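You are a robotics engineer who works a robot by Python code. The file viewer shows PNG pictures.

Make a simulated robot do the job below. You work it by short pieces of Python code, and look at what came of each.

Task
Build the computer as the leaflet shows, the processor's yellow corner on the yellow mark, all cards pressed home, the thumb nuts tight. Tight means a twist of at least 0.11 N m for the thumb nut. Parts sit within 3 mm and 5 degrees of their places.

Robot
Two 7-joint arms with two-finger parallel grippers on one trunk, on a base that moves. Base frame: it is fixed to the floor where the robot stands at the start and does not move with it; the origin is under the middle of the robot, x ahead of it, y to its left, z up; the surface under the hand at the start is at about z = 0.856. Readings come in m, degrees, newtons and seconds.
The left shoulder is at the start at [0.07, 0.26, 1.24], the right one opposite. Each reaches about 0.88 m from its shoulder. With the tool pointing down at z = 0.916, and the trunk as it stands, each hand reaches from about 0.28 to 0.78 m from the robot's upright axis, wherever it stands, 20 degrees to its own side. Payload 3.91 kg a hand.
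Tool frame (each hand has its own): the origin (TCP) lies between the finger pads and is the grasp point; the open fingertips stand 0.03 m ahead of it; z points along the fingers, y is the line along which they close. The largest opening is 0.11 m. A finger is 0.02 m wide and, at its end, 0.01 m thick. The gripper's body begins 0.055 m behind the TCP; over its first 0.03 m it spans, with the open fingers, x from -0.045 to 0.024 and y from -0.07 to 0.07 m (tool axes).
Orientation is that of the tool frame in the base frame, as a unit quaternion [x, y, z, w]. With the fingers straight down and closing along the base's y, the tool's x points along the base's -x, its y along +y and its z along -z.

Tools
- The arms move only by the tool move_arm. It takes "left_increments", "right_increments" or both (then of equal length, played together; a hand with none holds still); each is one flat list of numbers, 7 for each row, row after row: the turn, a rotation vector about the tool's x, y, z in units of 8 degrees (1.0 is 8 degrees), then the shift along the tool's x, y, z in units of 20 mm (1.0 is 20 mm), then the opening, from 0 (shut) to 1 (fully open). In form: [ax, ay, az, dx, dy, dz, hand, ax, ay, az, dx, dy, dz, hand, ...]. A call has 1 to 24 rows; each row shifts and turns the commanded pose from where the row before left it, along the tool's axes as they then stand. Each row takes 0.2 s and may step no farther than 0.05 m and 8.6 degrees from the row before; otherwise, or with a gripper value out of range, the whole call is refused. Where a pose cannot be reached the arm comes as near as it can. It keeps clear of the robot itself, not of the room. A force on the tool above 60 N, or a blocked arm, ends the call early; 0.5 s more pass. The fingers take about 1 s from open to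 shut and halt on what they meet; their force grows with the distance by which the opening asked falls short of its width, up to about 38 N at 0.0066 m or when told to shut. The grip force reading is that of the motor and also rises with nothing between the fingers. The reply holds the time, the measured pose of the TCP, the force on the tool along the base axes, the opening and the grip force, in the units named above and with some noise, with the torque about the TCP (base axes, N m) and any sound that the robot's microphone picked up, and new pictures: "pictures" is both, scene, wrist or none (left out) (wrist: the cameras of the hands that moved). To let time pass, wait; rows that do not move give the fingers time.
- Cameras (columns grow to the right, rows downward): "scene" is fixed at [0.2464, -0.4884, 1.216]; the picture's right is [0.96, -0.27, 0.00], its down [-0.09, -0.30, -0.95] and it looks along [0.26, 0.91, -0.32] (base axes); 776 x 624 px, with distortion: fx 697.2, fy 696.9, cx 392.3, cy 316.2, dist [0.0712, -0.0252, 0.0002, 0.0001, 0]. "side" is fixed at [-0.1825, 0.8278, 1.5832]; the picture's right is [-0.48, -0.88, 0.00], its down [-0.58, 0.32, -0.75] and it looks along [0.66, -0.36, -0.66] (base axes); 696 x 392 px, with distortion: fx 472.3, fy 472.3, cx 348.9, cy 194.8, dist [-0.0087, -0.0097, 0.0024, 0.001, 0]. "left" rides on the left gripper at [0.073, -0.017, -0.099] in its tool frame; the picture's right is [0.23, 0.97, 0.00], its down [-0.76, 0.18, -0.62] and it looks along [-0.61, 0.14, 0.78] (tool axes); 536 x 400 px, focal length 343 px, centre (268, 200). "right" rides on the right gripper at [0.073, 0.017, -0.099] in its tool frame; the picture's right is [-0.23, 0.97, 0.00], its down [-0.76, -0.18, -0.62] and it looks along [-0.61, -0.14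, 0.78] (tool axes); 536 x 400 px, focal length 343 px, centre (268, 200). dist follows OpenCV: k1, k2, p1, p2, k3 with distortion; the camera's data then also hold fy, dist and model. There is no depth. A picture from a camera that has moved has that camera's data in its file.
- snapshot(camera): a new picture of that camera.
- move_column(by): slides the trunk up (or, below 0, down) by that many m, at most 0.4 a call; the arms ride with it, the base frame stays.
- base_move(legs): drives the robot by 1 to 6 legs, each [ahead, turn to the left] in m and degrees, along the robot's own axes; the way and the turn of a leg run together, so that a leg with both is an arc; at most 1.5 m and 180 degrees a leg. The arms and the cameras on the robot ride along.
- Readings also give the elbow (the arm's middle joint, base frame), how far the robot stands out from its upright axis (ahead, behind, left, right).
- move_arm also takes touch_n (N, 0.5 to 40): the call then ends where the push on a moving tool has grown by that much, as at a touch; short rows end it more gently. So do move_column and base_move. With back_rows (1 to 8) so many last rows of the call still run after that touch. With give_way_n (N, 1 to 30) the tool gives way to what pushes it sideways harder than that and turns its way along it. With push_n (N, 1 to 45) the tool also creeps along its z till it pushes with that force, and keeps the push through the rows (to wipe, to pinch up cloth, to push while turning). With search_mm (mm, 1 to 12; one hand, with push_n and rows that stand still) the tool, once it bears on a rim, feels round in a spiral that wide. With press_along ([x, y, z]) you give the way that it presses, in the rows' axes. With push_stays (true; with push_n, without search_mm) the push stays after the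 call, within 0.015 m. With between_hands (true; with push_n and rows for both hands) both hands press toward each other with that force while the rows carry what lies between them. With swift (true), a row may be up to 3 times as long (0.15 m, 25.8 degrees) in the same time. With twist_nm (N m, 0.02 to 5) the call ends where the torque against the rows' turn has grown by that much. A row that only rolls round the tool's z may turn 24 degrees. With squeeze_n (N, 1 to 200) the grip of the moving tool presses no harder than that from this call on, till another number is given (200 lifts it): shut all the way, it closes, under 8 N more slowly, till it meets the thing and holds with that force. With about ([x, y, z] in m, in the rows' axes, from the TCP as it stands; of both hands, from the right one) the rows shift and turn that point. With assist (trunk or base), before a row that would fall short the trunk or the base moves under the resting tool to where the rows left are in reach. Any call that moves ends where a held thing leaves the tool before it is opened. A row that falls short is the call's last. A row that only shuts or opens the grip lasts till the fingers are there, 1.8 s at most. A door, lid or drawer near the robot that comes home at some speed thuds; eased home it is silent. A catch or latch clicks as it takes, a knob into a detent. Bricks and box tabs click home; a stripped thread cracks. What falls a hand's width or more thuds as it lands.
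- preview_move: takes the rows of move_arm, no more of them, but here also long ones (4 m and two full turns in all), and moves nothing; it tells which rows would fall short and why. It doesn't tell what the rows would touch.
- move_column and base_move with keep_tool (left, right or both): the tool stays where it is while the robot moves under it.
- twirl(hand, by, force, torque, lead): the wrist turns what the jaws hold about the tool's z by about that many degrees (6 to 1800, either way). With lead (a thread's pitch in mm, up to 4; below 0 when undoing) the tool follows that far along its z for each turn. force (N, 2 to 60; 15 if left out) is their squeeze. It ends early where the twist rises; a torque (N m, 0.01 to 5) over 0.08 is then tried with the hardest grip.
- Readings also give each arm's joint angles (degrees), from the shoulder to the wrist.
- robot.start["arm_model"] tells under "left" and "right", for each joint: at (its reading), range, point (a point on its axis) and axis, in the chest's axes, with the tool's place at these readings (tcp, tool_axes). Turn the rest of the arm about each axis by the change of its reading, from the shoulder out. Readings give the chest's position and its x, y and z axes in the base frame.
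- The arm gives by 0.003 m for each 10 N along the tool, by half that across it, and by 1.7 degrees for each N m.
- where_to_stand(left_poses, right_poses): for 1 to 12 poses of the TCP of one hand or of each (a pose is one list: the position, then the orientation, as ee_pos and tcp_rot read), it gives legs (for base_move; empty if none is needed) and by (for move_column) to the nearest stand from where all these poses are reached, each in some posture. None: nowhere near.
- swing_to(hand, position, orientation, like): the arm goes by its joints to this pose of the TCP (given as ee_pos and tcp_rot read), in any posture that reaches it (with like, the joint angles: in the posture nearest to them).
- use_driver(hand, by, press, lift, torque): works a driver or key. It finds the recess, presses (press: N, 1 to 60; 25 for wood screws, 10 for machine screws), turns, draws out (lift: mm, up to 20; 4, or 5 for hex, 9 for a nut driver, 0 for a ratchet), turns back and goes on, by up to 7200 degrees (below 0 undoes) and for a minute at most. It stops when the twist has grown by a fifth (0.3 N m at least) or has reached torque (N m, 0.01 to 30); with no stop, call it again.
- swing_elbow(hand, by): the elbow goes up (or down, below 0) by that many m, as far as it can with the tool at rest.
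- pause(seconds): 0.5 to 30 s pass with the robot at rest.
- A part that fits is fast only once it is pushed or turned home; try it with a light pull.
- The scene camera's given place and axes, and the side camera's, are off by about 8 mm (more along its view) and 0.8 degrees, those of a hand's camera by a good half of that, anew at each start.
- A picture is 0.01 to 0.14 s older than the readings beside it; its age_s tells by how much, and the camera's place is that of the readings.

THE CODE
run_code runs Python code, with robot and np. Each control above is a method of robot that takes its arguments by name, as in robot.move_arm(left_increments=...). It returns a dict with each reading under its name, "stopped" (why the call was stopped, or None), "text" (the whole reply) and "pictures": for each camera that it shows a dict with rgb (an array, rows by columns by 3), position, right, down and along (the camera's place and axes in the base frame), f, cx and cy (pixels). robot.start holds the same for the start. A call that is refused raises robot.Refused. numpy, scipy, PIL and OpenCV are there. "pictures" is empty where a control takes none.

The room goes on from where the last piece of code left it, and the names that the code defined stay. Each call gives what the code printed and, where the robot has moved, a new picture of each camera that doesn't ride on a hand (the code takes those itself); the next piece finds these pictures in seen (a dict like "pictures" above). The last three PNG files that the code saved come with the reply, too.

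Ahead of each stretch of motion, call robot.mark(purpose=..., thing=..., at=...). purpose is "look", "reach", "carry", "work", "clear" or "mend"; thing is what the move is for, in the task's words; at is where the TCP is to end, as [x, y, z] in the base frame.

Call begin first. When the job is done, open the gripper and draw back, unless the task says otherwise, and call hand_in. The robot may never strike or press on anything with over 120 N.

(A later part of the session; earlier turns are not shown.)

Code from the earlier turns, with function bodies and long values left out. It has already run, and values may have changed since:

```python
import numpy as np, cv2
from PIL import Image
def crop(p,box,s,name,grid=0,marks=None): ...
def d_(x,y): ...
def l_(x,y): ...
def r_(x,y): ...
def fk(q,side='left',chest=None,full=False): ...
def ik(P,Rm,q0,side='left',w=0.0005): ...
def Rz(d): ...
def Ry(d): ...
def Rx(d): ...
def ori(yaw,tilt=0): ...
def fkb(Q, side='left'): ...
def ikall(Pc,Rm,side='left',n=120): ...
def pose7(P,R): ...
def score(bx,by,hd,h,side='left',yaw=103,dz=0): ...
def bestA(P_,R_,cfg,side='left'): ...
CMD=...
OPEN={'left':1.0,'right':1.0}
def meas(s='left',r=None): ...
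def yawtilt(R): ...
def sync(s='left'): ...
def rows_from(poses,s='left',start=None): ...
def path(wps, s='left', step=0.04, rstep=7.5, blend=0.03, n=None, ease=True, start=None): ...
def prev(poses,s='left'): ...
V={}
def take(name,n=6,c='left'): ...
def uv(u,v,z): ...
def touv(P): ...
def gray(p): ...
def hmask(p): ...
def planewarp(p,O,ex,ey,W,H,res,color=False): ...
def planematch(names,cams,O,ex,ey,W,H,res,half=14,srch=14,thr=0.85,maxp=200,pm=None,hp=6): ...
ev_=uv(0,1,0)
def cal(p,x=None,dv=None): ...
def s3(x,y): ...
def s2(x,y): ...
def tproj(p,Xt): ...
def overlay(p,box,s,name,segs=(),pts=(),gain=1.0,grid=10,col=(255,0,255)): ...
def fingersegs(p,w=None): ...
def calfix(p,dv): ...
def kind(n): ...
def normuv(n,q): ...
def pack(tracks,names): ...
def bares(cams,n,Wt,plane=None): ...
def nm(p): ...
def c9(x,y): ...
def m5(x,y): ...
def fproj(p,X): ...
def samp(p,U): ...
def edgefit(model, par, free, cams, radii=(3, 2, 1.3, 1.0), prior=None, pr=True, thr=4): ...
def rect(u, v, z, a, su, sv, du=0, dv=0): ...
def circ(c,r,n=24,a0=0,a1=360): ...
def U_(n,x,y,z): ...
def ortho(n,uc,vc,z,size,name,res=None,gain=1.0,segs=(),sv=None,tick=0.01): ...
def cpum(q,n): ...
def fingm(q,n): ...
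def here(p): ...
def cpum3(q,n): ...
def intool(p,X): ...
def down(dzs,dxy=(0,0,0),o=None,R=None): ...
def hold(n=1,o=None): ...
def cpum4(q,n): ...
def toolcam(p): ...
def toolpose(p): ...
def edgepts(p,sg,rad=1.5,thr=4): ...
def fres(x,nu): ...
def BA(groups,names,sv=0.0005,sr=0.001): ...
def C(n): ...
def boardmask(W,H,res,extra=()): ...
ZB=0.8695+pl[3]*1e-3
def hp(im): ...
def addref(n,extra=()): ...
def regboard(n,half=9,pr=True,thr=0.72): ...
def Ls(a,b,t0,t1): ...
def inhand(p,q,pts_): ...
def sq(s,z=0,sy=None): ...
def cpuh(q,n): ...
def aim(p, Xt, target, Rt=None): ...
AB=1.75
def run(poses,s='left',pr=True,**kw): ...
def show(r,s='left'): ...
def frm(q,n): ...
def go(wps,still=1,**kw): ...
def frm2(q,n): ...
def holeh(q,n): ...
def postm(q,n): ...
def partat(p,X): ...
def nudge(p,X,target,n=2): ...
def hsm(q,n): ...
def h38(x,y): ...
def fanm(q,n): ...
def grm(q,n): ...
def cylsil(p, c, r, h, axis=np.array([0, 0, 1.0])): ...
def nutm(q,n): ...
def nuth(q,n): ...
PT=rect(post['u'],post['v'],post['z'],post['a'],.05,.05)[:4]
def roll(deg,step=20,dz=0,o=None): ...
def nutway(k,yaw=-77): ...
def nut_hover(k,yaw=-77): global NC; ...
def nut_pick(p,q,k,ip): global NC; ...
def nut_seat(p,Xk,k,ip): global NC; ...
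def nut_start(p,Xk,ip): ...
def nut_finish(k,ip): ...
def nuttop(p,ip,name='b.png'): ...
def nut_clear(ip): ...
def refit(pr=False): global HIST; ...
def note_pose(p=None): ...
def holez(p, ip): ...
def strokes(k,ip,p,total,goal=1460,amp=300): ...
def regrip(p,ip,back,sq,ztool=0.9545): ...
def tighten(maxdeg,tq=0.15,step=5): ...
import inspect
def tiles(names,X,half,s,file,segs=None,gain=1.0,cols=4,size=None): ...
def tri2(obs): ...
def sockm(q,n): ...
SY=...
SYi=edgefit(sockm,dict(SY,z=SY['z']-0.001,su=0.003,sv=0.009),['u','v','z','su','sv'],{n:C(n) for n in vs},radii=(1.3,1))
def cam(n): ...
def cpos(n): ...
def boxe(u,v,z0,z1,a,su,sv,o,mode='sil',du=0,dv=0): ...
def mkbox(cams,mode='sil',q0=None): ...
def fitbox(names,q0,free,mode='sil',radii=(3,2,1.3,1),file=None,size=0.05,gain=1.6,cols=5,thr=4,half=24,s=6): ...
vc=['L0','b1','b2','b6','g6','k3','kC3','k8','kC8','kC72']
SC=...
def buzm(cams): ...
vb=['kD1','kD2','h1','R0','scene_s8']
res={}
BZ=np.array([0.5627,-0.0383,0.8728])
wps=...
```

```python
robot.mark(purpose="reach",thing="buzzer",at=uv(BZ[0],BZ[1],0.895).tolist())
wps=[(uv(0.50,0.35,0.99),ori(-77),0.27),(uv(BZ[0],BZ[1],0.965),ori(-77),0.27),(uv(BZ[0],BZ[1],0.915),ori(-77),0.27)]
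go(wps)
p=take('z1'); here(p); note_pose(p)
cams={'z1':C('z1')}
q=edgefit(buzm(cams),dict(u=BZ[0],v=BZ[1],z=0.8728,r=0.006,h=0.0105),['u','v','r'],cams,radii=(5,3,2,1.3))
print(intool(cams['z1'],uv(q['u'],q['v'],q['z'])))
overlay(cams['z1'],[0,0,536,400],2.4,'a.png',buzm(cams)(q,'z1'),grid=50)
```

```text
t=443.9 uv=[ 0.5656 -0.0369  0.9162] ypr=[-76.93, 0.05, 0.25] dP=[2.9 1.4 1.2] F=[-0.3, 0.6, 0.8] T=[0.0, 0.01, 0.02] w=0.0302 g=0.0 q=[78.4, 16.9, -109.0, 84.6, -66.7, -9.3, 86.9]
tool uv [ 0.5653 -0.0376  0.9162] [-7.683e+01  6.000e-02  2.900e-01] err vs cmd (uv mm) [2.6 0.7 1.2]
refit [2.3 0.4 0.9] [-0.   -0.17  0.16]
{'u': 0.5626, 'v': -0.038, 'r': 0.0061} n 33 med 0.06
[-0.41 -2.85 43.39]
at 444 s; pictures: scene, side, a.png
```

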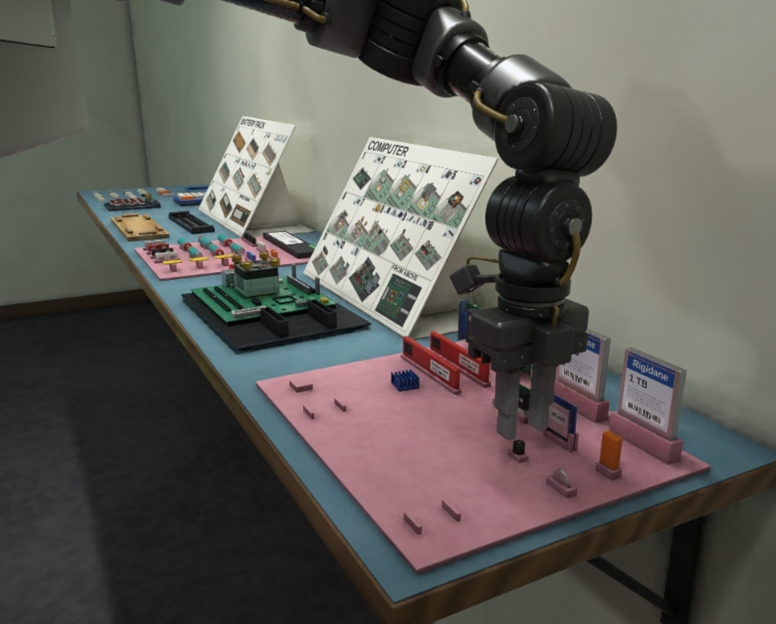

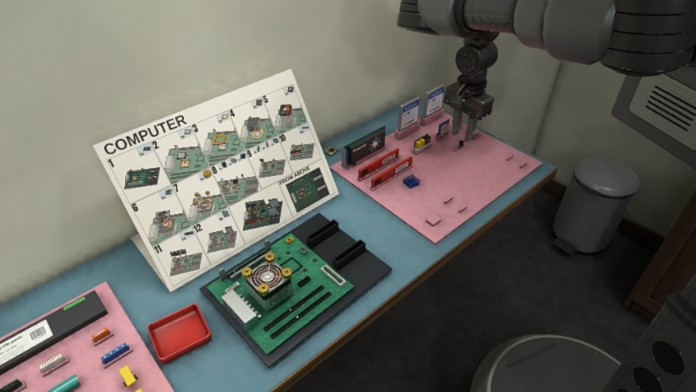

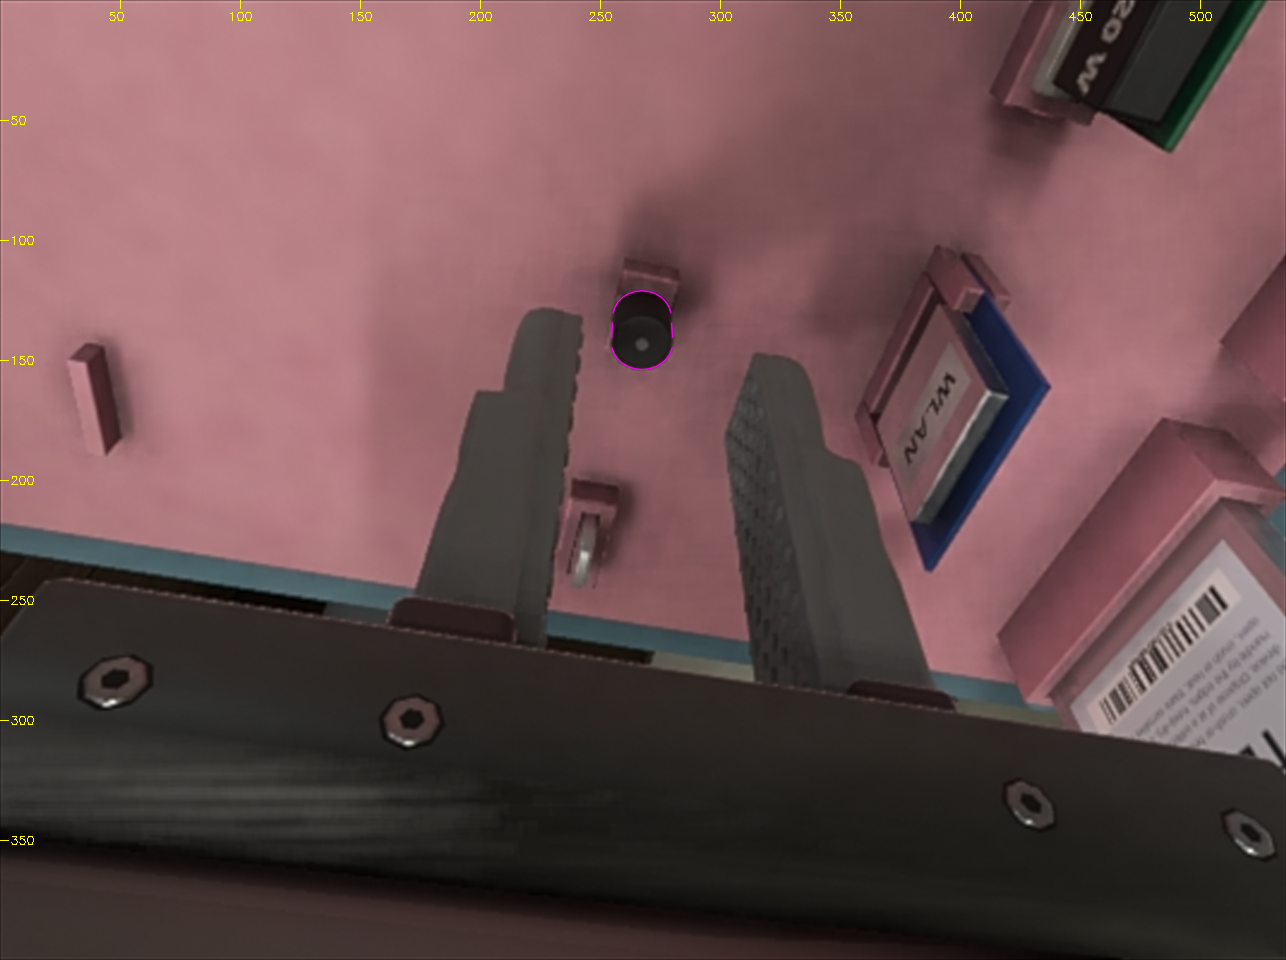

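```python
def tgrasp(p,X,ztool,dyaw=0,o=None):
    # bring the point X (base frame, as seen in picture p) to tool (0,0,ztool)
    P_,R_=p['tool']; d=np.array(X)-(P_+R_@[0,0,ztool]); Pc,Rc=CMD['left']; o=OPEN['left'] if o is None else o
    Rn=Rz(dyaw)@Rc; print('move uv mm',(touv(d)*1e3).round(1))
    return [(Pc+d*[.8,.8,.35],Rn,o),(Pc+d*[1,1,.8],Rn,o),(Pc+d,Rn,o)]
run(tgrasp(cams['z1'],uv(q['u'],q['v'],q['z']),0.022))
r=run(hold(1,0.0),squeeze_n=30)
p=take('z2'); here(p)
cams={'z2':C('z2')}
overlay(cams['z2'],[200,90,360,230],7,'a.png',buzm(cams)(q,'z2')+fingersegs(cams['z2']),gain=1.6)
```

```text
move uv mm [ -2.7  -0.4 -21.4]
t=444.9 uv=[ 0.5644 -0.0371  0.8942] ypr=[-76.93, 0.05, 0.25] dP=[ 2.1  1.1 -0.3] F=[-0.7, 0.2, -0.2] T=[0.01, -0.02, -0.02] w=0.0302 g=0.1 q=[75.5, 15.9, -110.1, 81.0, -64.2, -10.4, 84.4]
t=446.4 uv=[ 0.5643 -0.0375  0.8947] ypr=[-76.93, 0.14, 0.18] dP=[2.  0.7 0.2] F=[0.2, -0.6, 0.0] T=[0.05, 0.02, -0.03] w=0.0109 g=25.4 q=[75.5, 15.9, -110.0, 80.9, -64.3, -10.3, 84.4]
tool uv [ 0.5642 -0.0375  0.8952] [-7.687e+01  6.000e-02  1.800e-01] err vs cmd (uv mm) [1.9 0.7 0.6]
at 446 s; pictures: scene, side, a.png
```

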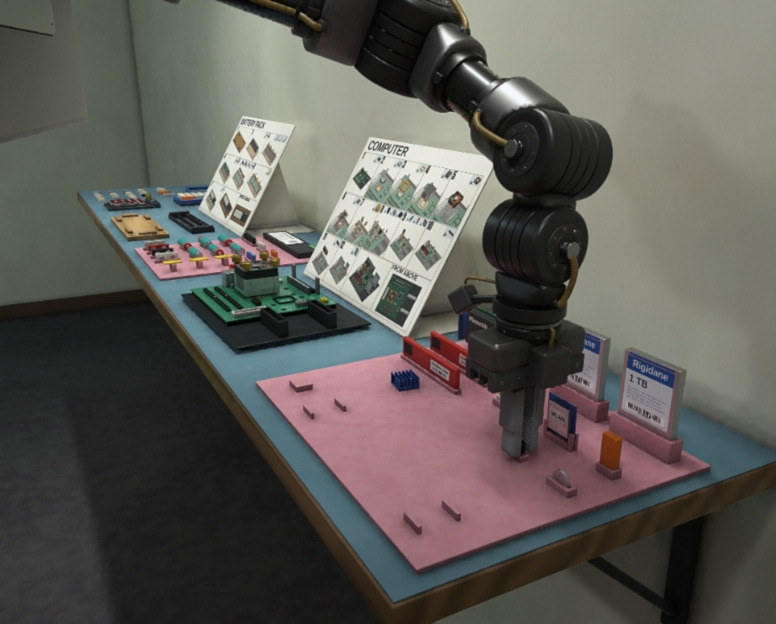

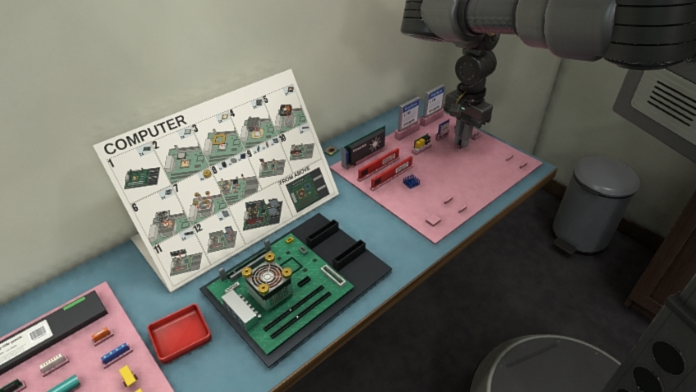

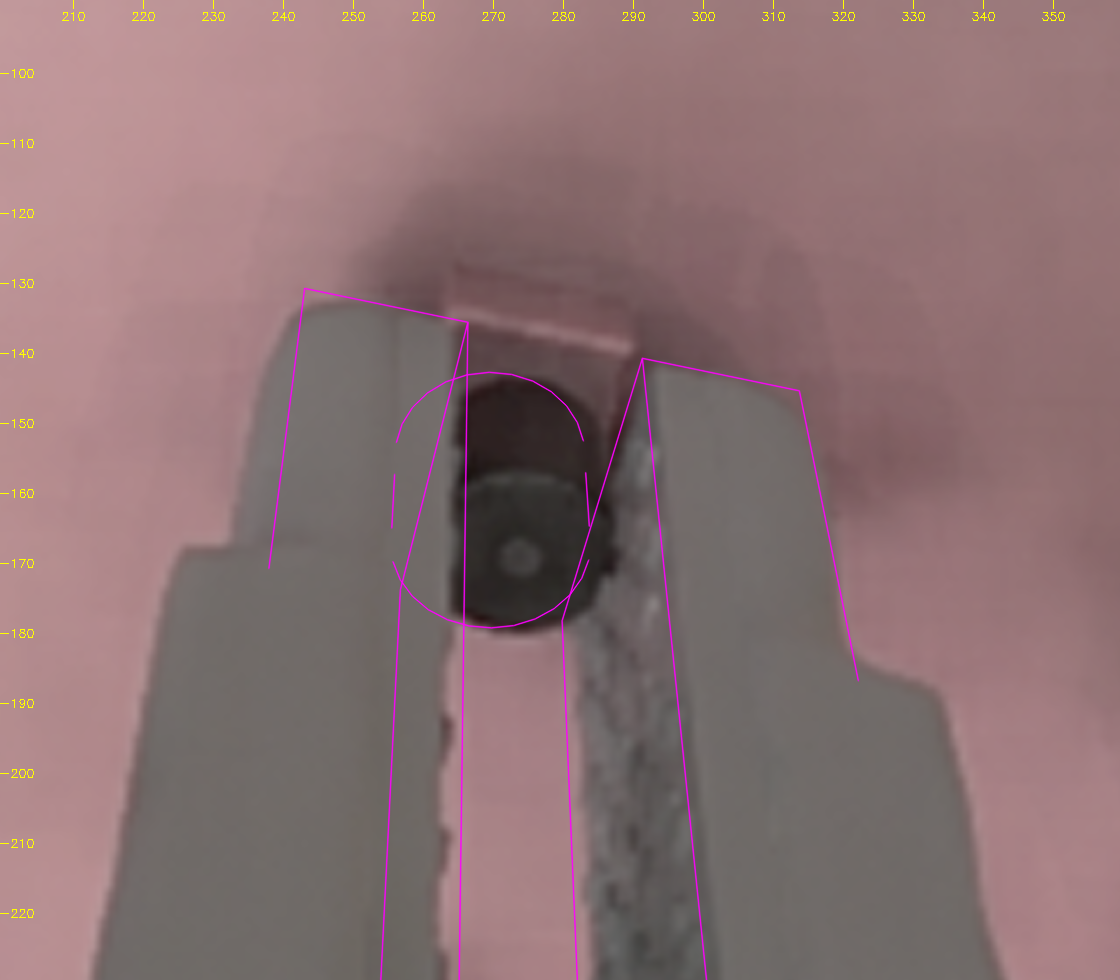

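```python
note_pose(p)
YB=-77+AB
robot.mark(purpose="carry",thing="buzzer",at=uv(SY['u'],SY['v'],0.906).tolist())
P_,R_=CMD['left']
wps=[(P_+[0,0,0.075],None,None),(uv(0.56,0.33,0.975),ori(YB),None),(uv(SY['u'],SY['v'],0.968),ori(YB),None),(uv(SY['u'],SY['v'],0.9185),ori(YB),None)]
prev(path(wps,step=0.045,blend=0.06))
run(down([0.003,0.006][0:0]+[-0.003,-0.007]))
go(wps)
p=take('z3'); here(p); regboard('z3')
c=C('z3')
overlay(c,[0,0,536,400],2.4,'a.png',sockm(SY,0),grid=50)
overlay(c,[220,100,330,200],10,'b.png',sockm(SY,0)+sockm(SYi,0),gain=1.6)
```

```text
refit [0.8 0.3 0.2] [ 0.01 -0.02  0.05]
every row is in reach
t=447.1 uv=[ 0.5631 -0.0371  0.9045] ypr=[-76.76, 0.14, 0.18] dP=[-0.   0.9 -0.3] F=[0.2, 0.3, -0.1] T=[-0.02, 0.0, -0.01] w=0.0109 g=25.6 q=[76.4, 16.3, -109.5, 82.3, -65.2, -10.2, 85.3]
t=450.8 uv=[0.5811 0.501  0.9179] ypr=[-75.37, 0.05, 0.25] dP=[ 1.1 -0.4 -0.6] F=[0.4, 0.2, 0.0] T=[-0.05, 0.0, 0.0] w=0.0108 g=25.4 q=[75.0, 77.4, -114.7, 78.1, -50.7, 4.2, 23.6]
tool uv [0.5806 0.502  0.918 ] [-75.38   0.1    0.13] err vs cmd (uv mm) [ 0.7  0.6 -0.5]
reg z3 n 112 inl 74 med 0.34 shift uv mm [-0.48  0.39 -0.84] rot [-0.   -0.01 -0.02] tool [0.5801 0.5023 0.9171] [-75.4    0.1    0.14]
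at 451 s; pictures: scene, side, a.png, b.png
```

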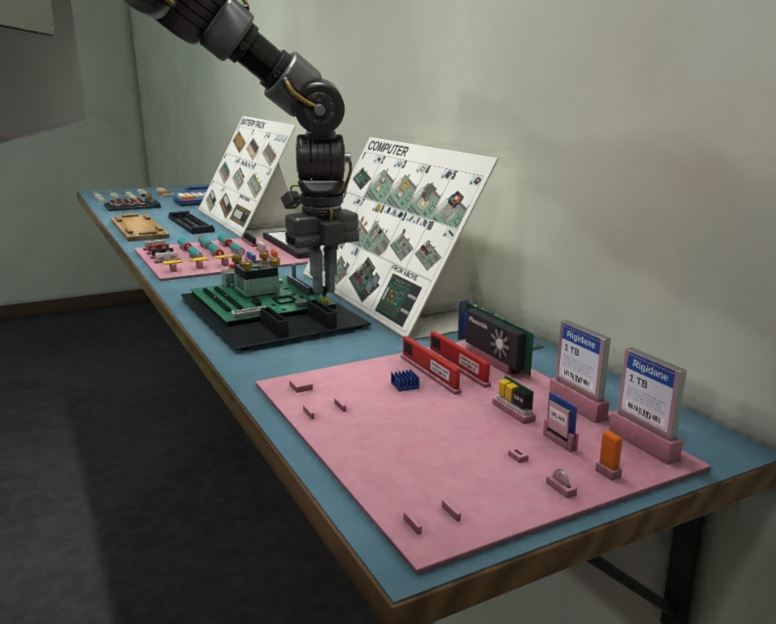

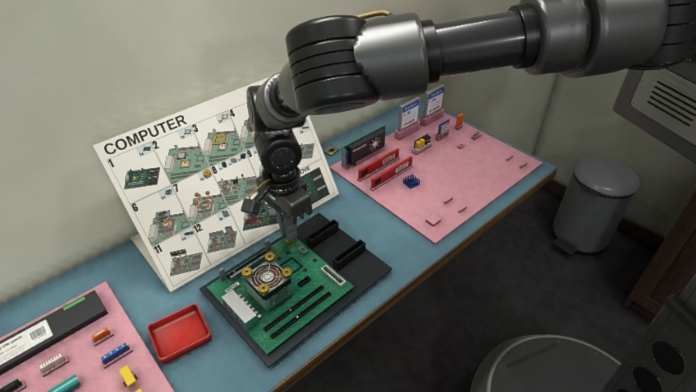

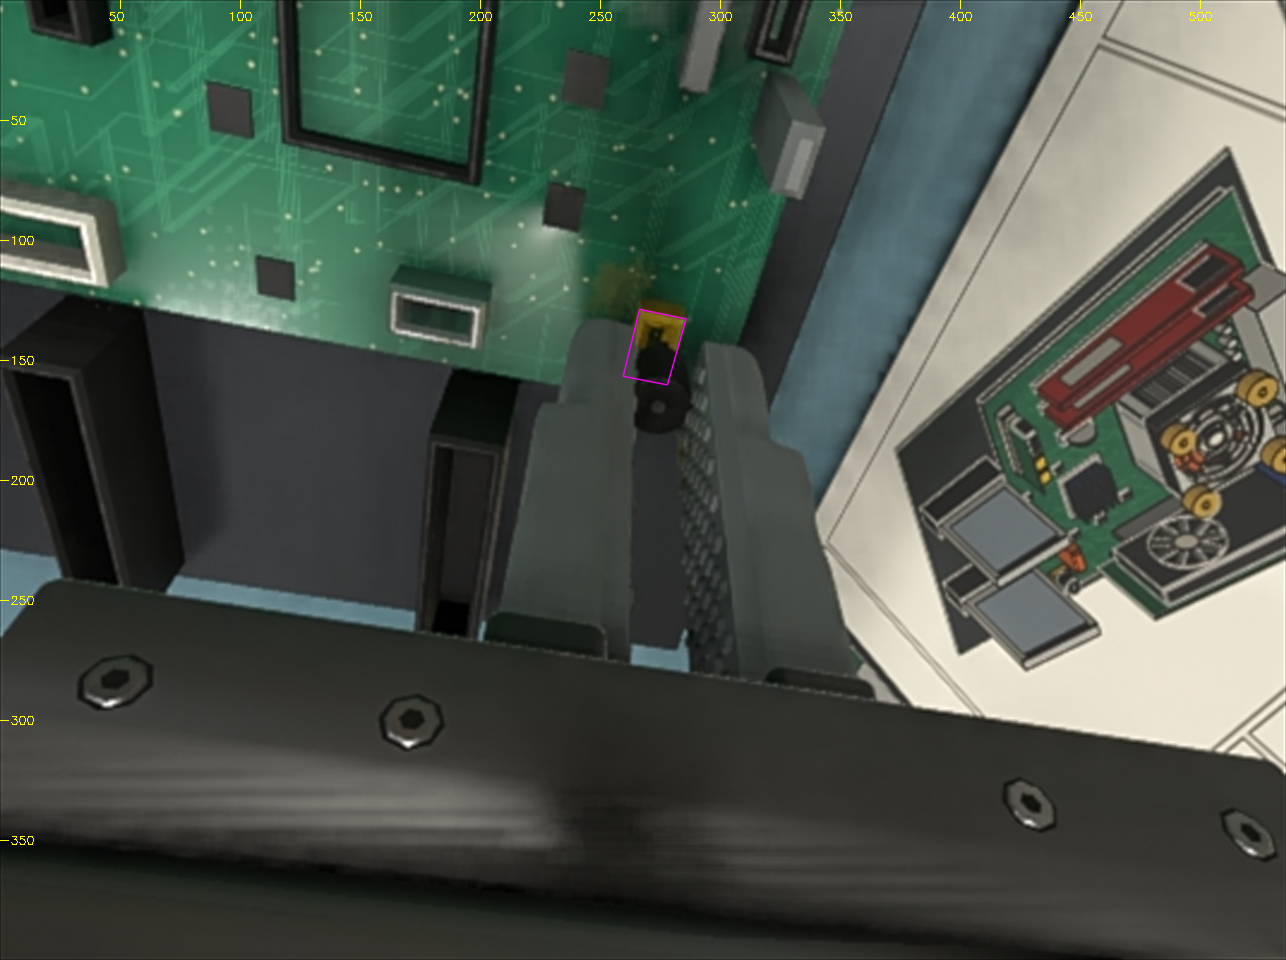

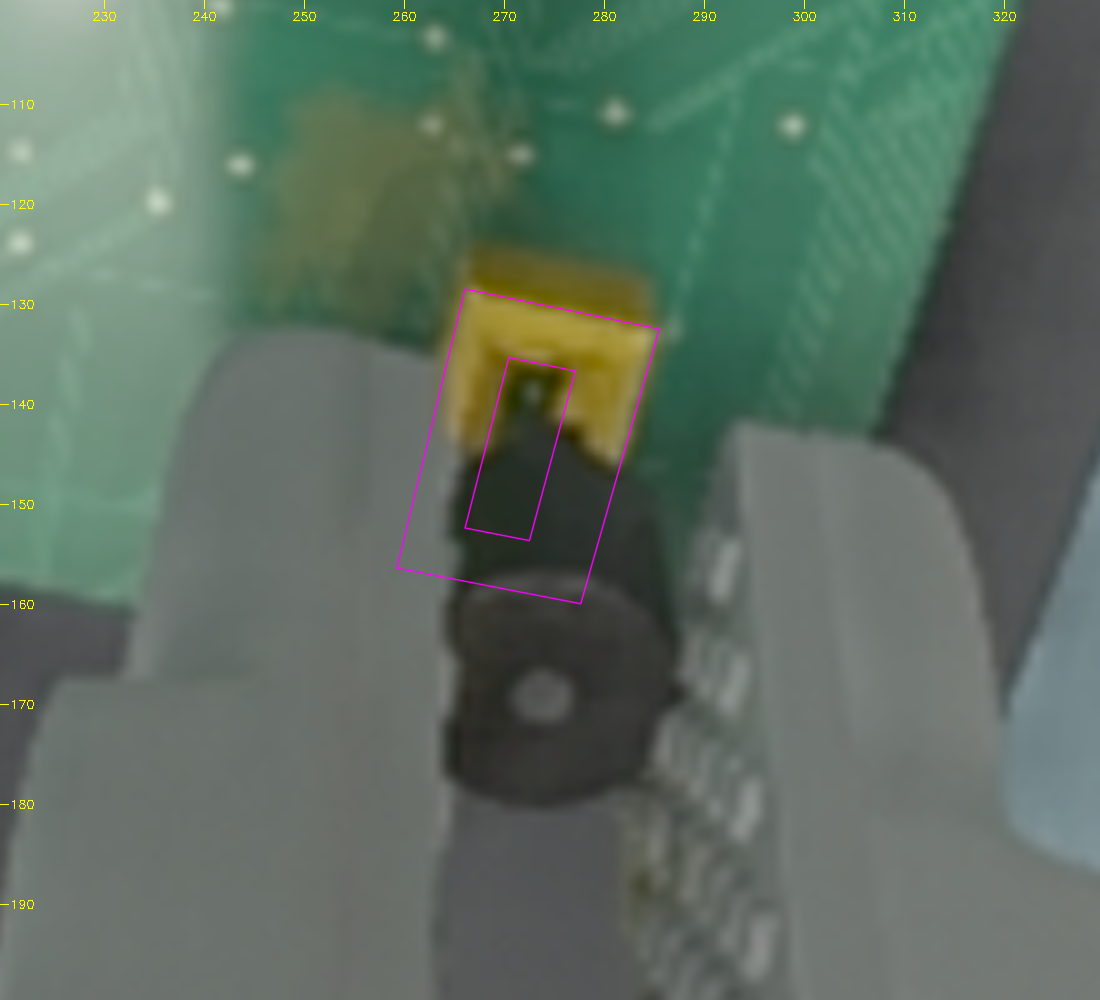

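```python
def buzh(q,n):
    p=cams[n]; P_,R_=p['tool']; c=P_+R_@[q['x'],q['y'],q['z']]
    a=-90+180+AB
    return [circ(c,q['r'],10,90-50,90+50),circ(c,q['r'],10,270-45,270+45)]
cams={'z2':C('z2'),'z3':C('z3')}
qh=edgefit(buzh,dict(x=0,y=0,z=0.0225,r=0.006),['x','y'],cams,radii=(2,1.3,1),thr=3)
c=cams['z3']; P_,R_=c['tool']
tab=lambda zz:(np.array([[-4,-1.25,zz],[4,-1.25,zz],[4,1.25,zz],[-4,1.25,zz],[-4,-1.25,zz]])*1e-3+[qh['x'],qh['y'],0])@R_.T+P_
overlay(c,[245,115,305,190],14,'b.png',buzh(qh,'z3')+[tab(38)]+[circ(P_+R_@[qh['x'],qh['y'],0.033],0.006)],gain=2.0)
print('tab at',partat(c,[qh['x'],qh['y'],0.038]),'socket',SY['u'],SY['v'])
c1=C('z1')
q=fitbox(['z1'],dict(u=0.5626,v=-0.038,z0=0.856,z=0.8617,a=0,su=0.0117,sv=0.0185),['u','v','su'],mode='all',file='c.png',size=0.035,cols=1,half=40,s=8,gain=1.0,radii=(2,1.3))
```

```text
{'x': -0.0009, 'y': 0.0002} n 42 med 0.13
tab at [0.58041256 0.501567   0.87913136] socket 0.5799490502267736 0.501404012699968
{'u': 0.5627, 'v': -0.0379, 'su': 0.0115} n 68 med 0.29
at 451 s; pictures: b.png, c.png
```

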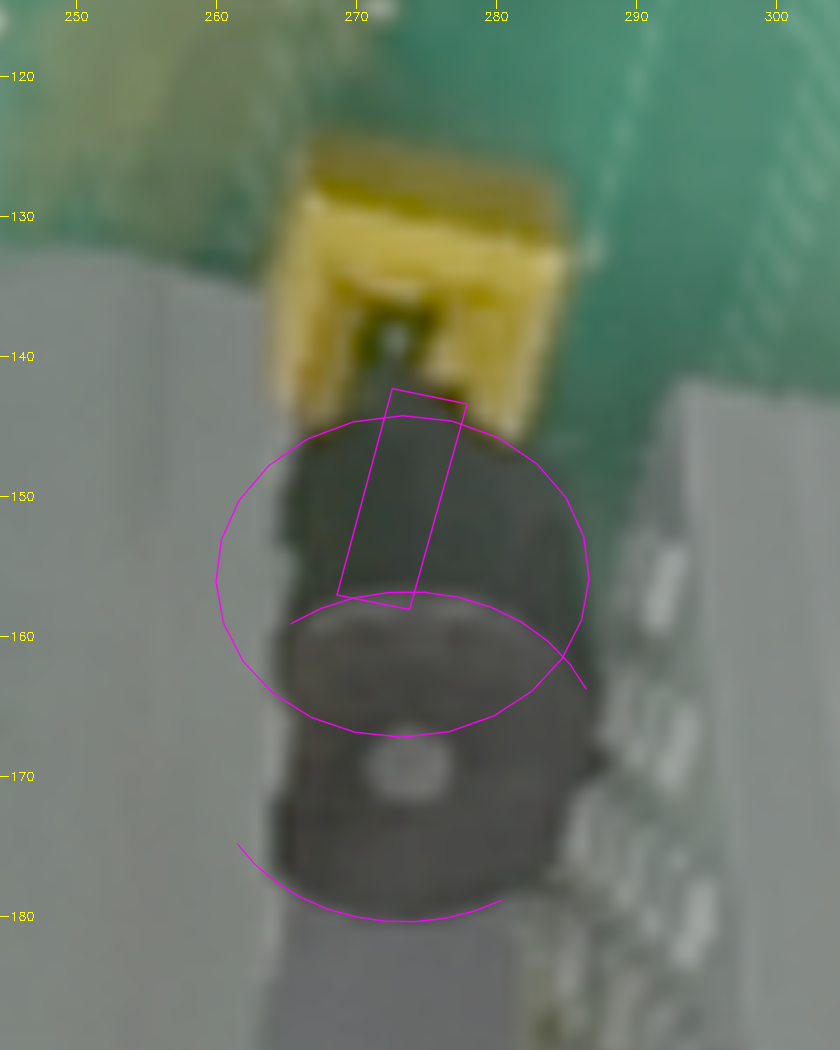

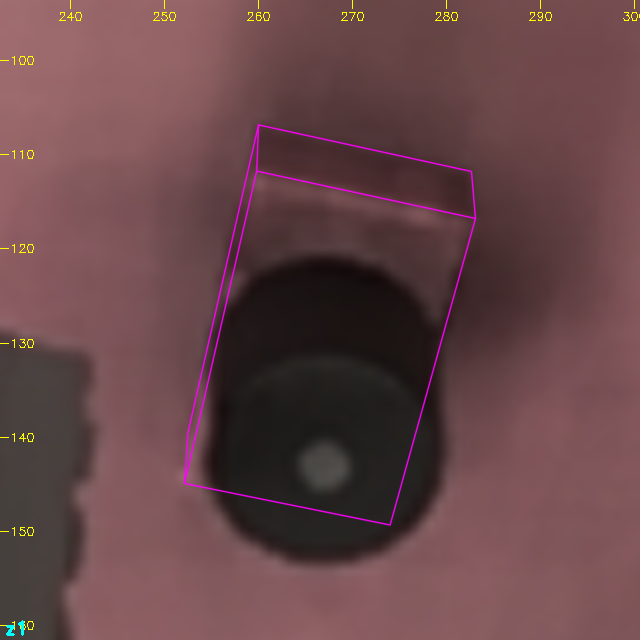

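```python
z0=meas()[0][2]; zc0=CMD['left'][0][2]
r=run(down([0.002,0.002,0.0015,0.0015,0.001,0.001,0.001,0.001,0.001],dxy=uv(-0.0004,-0.0001,0)),touch_n=5)
p=take('z4'); here(p); c=regboard('z4'); print('tab at',partat(c,[qh['x'],qh['y'],0.038]), 'cmd drop',zc0-CMD['left'][0][2])
overlay(c,[220,100,330,200],10,'b.png',sockm(SY,0),gain=1.6)
```

```text
t=453.2 uv=[0.5799 0.5004 0.9088] ypr=[-75.37, -0.02, 0.16] dP=[ 0.4 -0.9  0. ] F=[0.8, -0.9, 0.2] T=[-0.02, -0.1, 0.0] w=0.0108 g=25.7 q=[77.1, 76.4, -119.7, 77.8, -47.9, 5.1, 24.8]
   > heard: snap
   > stopped in row 9 (left hand): the force on the tool changed by as much as was asked; the commanded pose now lies on the row's line, as far along as the tool got
tool uv [0.58   0.5008 0.9089] [-7.539e+01 -3.000e-02  1.700e-01] err vs cmd (uv mm) [ 0.5 -0.5  0.1]
reg z4 n 111 inl 73 med 0.38 shift uv mm [-0.15  1.05 -1.07] rot [-0.01 -0.    0.  ] tool [0.5799 0.5018 0.9078] [-7.539e+01 -3.000e-02  1.700e-01]
tab at [0.58016813 0.50097662 0.8698227 ] cmd drop 0.009699999999999931
at 453 s; pictures: scene, side, b.png
```

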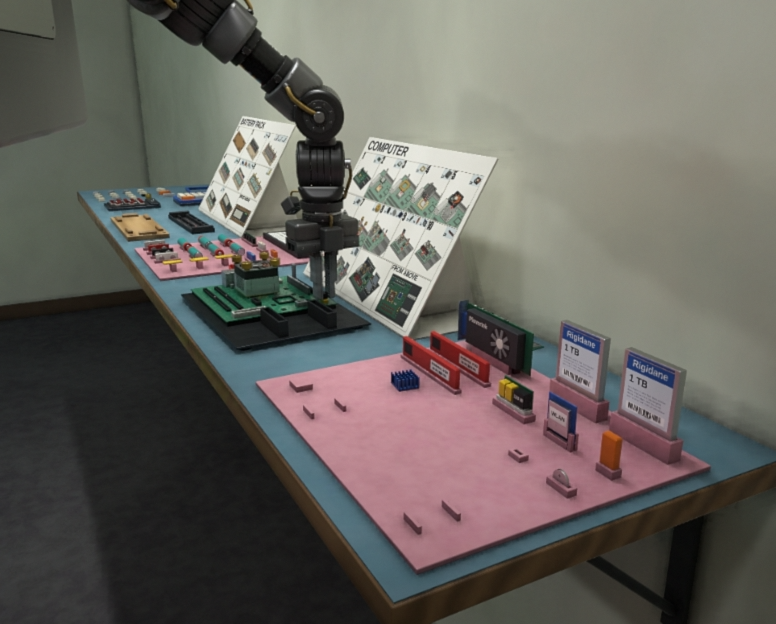

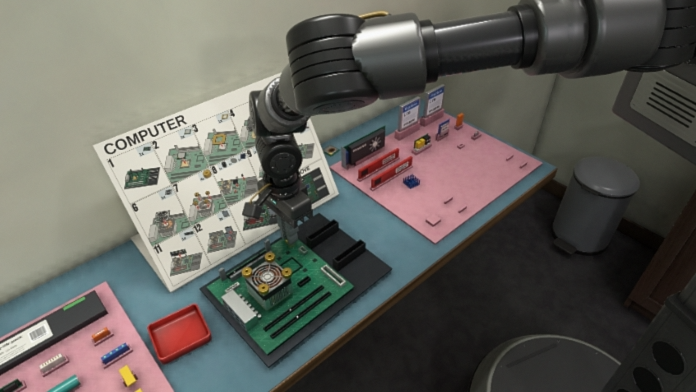

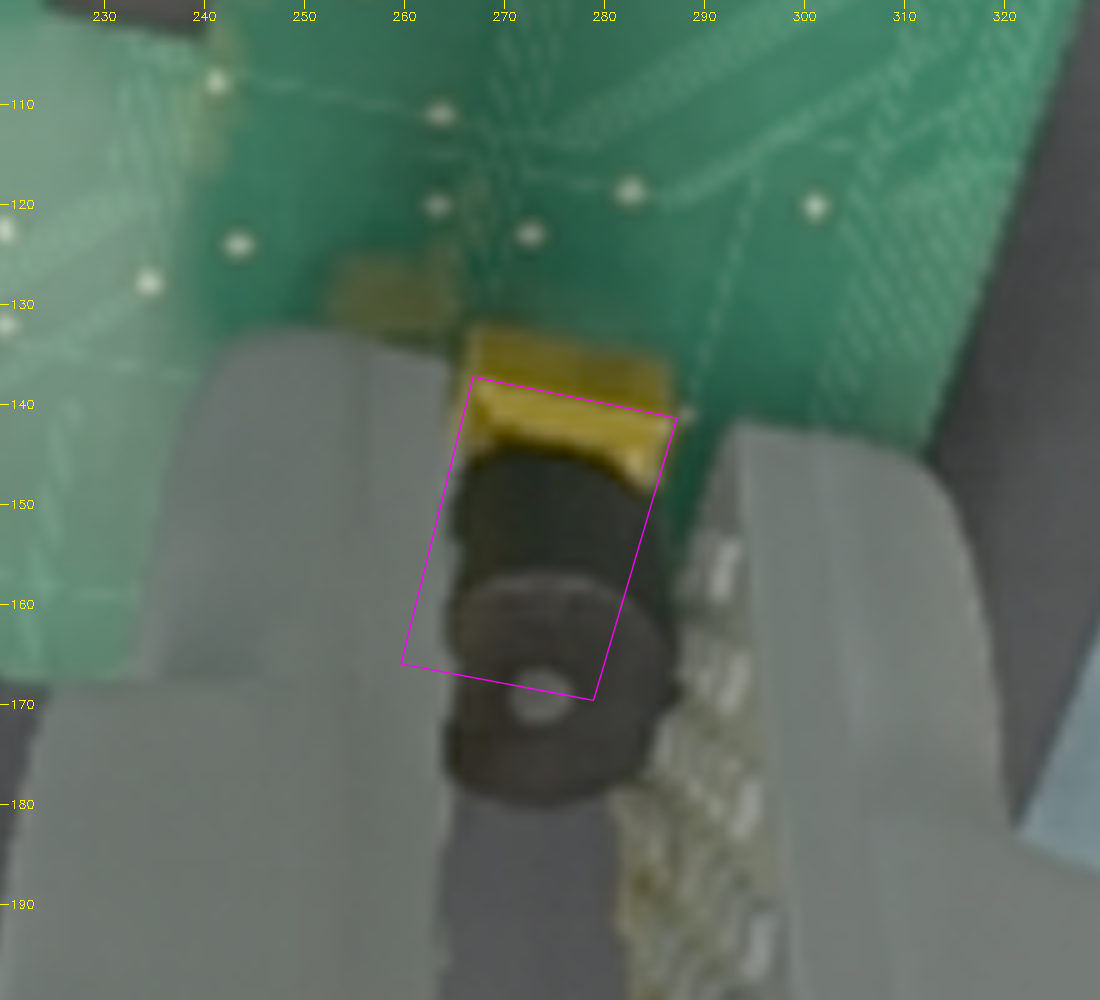

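```python
vb=['z1','n1','h1','kD1','kD2','R0','scene_s8']
tiles(vb,uv(0.563,-0.100,0.866),24,7,'a.png',cols=4,gain=1.3,size=0.045)
for n in ['z1','n1','scene_s8']:
    q=fitbox([n],dict(u=0.563,v=-0.100,z0=0.856,z=0.863,a=0,su=0.0125,sv=0.030),['u','v','z','su','sv','a'],mode='all',file='b.png' if n=='z1' else ('c.png' if n=='scene_s8' else None),size=0.045,cols=1,half=40,s=8,gain=1.0)
```

```text
{'u': 0.5622, 'v': -0.0995, 'z': 0.8618, 'su': 0.0117, 'sv': 0.0291, 'a': -0.04} n 78 med 0.29
{'u': 0.5632, 'v': -0.0999, 'z': 0.8631, 'su': 0.0117, 'sv': 0.0301, 'a': -0.69} n 62 med 0.17
{'u': 0.5611, 'v': -0.1038, 'z': 0.8668, 'su': 0.0137, 'sv': 0.0267, 'a': 1.13} n 45 med 0.14
at 453 s; pictures: a.png, b.png, c.png
```

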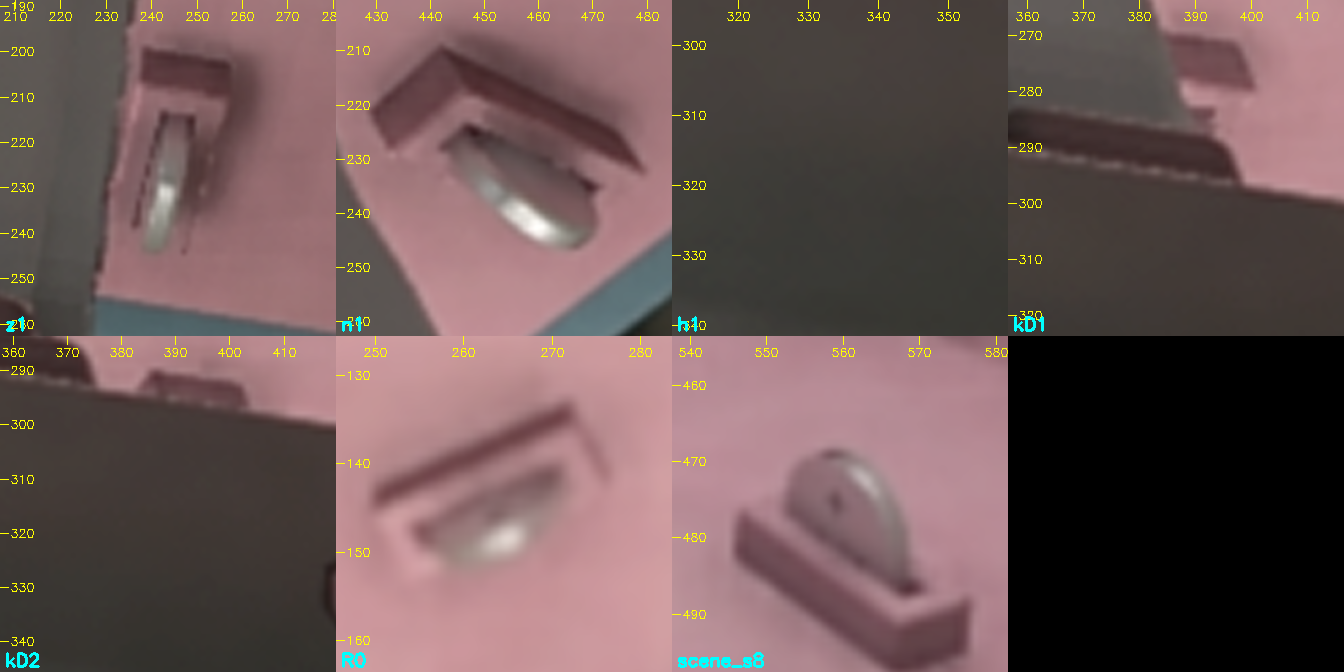

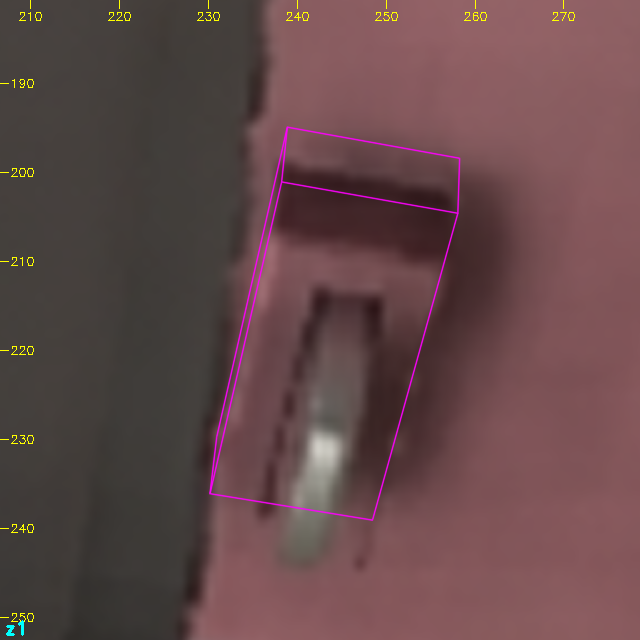

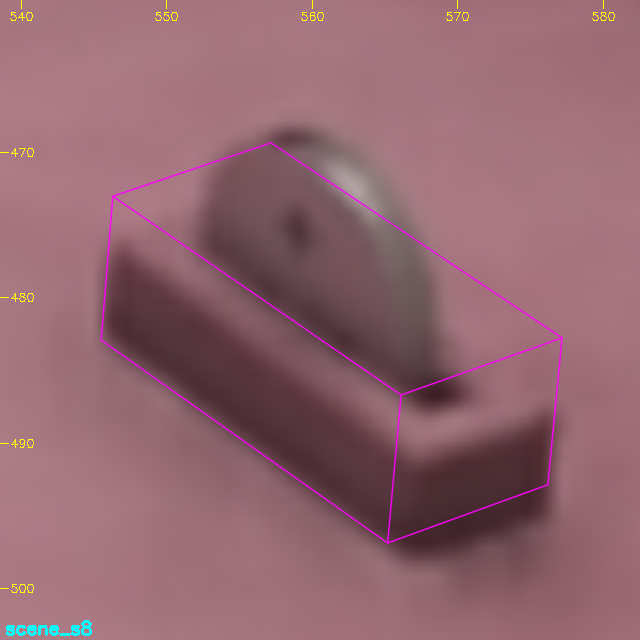

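```python
def leafortho(n,vc,zc,sv,ss,res,file,gain=1.0):
    p=C(n); sl=np.array(uv(0.587,0,1)); sl=sl/np.linalg.norm(sl)
    c0=uv(0.636+0.587*(zc-0.856),vc,zc)
    W=int(sv/res);H=int(ss/res)
    im=planewarp(p,c0+ev_*sv/2+sl*ss/2,-ev_,-sl,W,H,res,True)[0]
    if file: Image.fromarray(np.clip(im,0,255).astype(np.uint8)).save(file)
    return im
leafortho('z3',0.46,0.91,0.16,0.14,0.00013,'a.png')
leafortho('z4',0.46,0.91,0.16,0.14,0.00013,'b.png')
leafortho('leaf0',0.50,0.95,0.36,0.24,0.00025,'c.png')
```

```text
at 453 s; pictures: a.png, b.png, c.png
```

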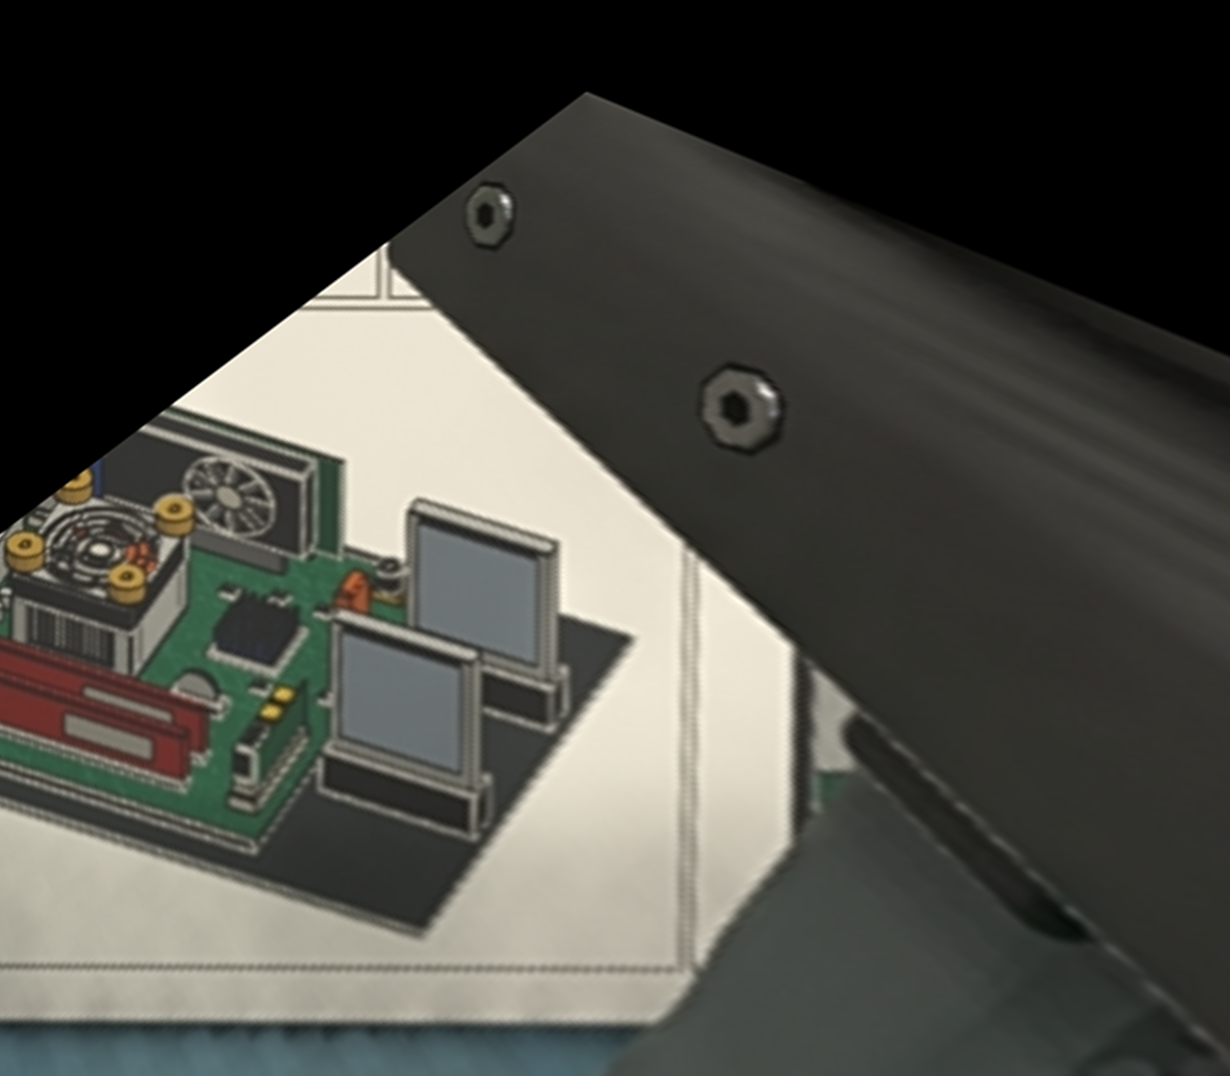

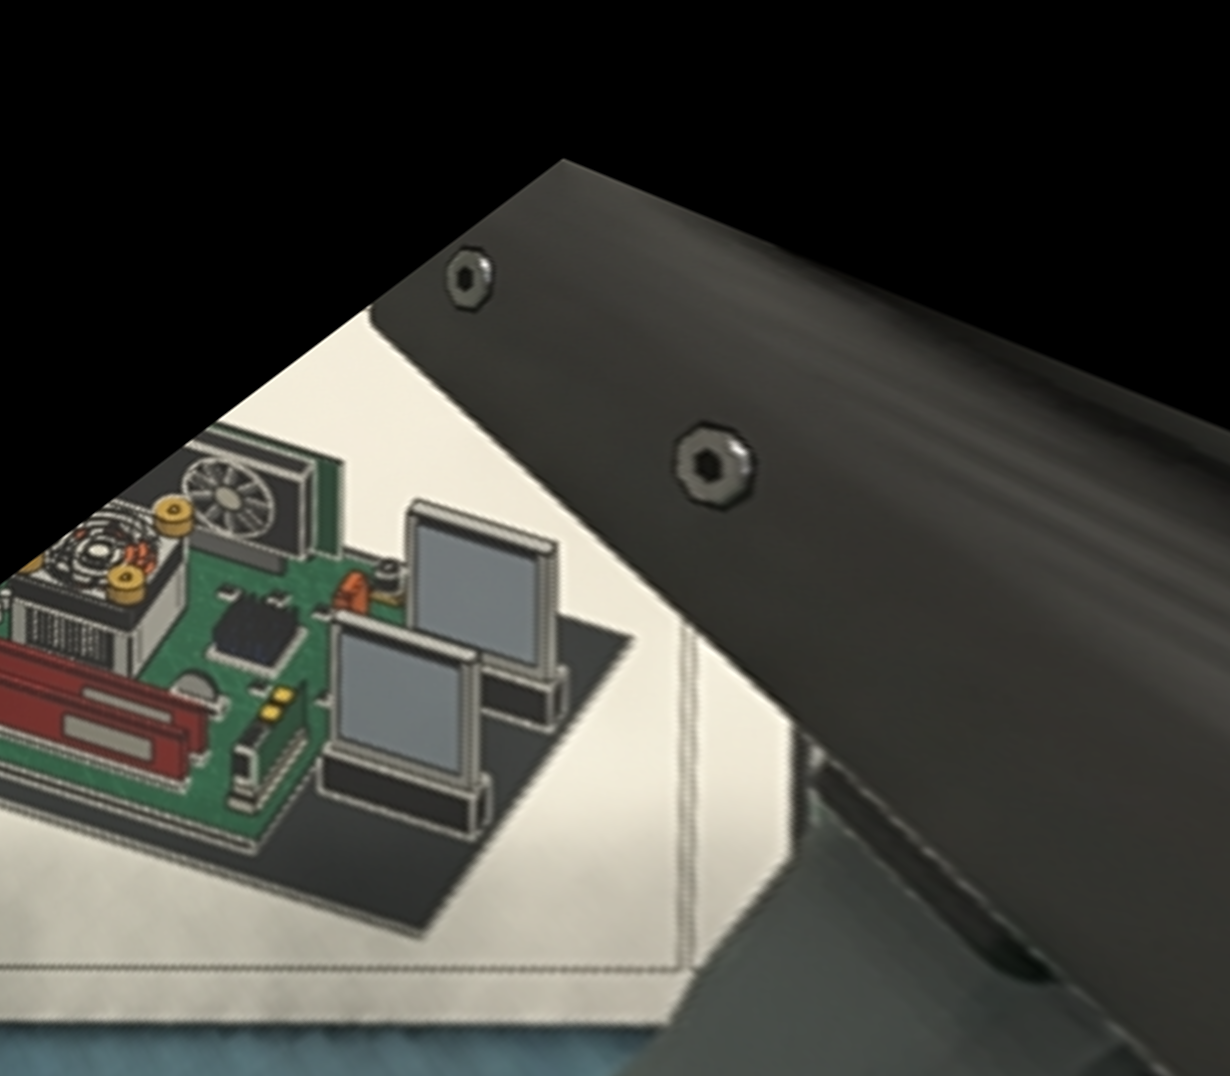

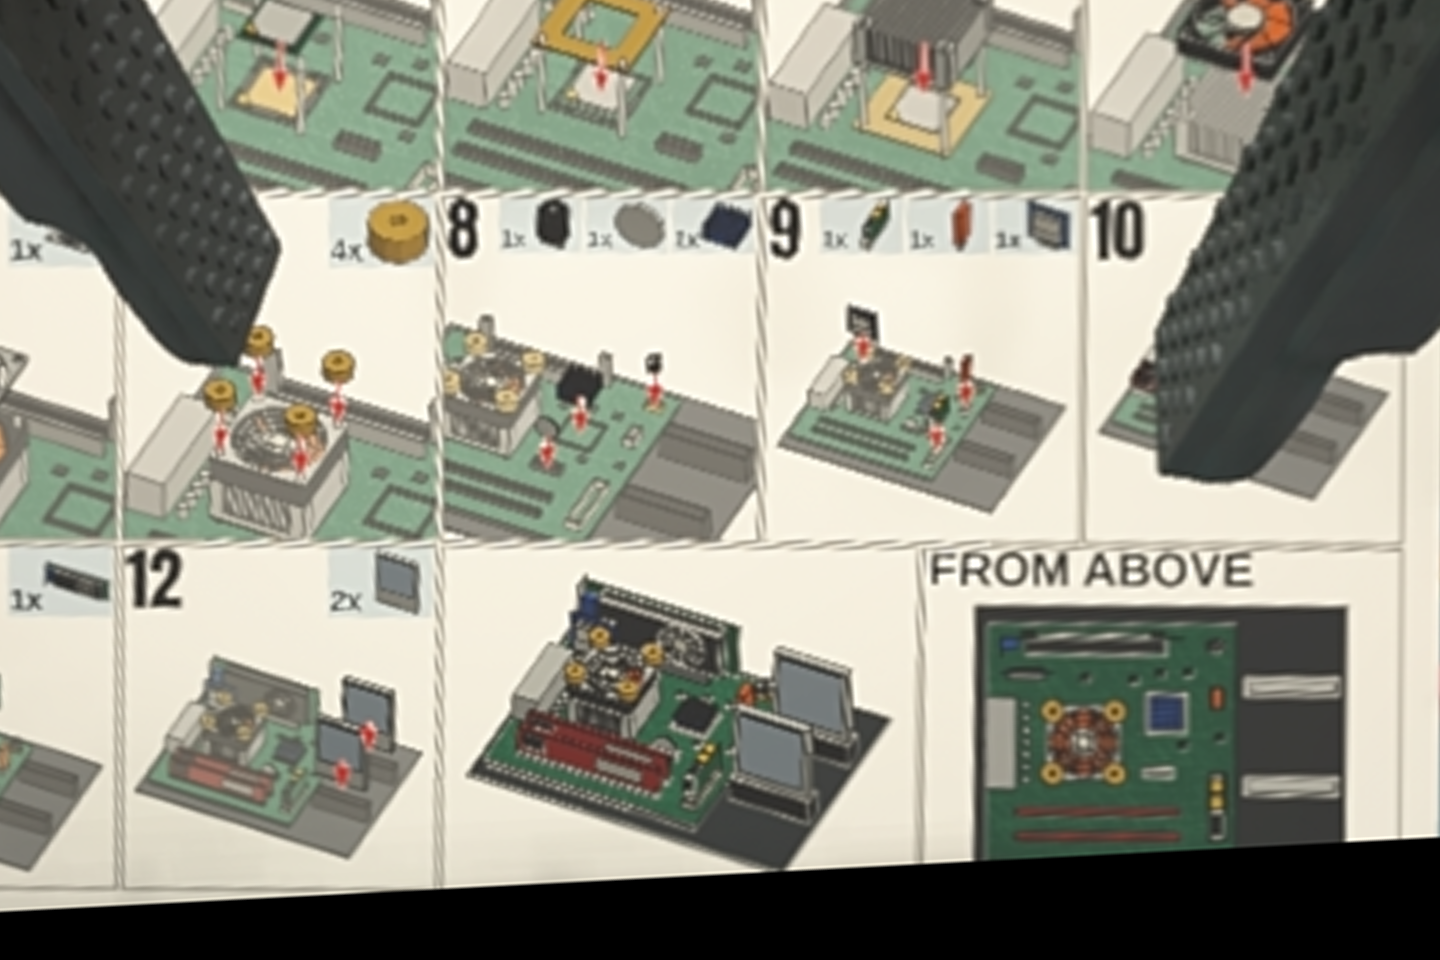

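```python
a=leafortho('leaf0',0.522,1.018,0.10,0.04,0.00008,None)
b=leafortho('z3',0.52,0.897,0.05,0.02,0.00004,None)
Image.fromarray(np.clip(np.vstack([a,b]),0,255).astype(np.uint8)).save('a.png')
crop(V['scene_s8'],[545,462,580,500],24,'b.png')
```

```text
at 453 s; pictures: a.png, b.png
```

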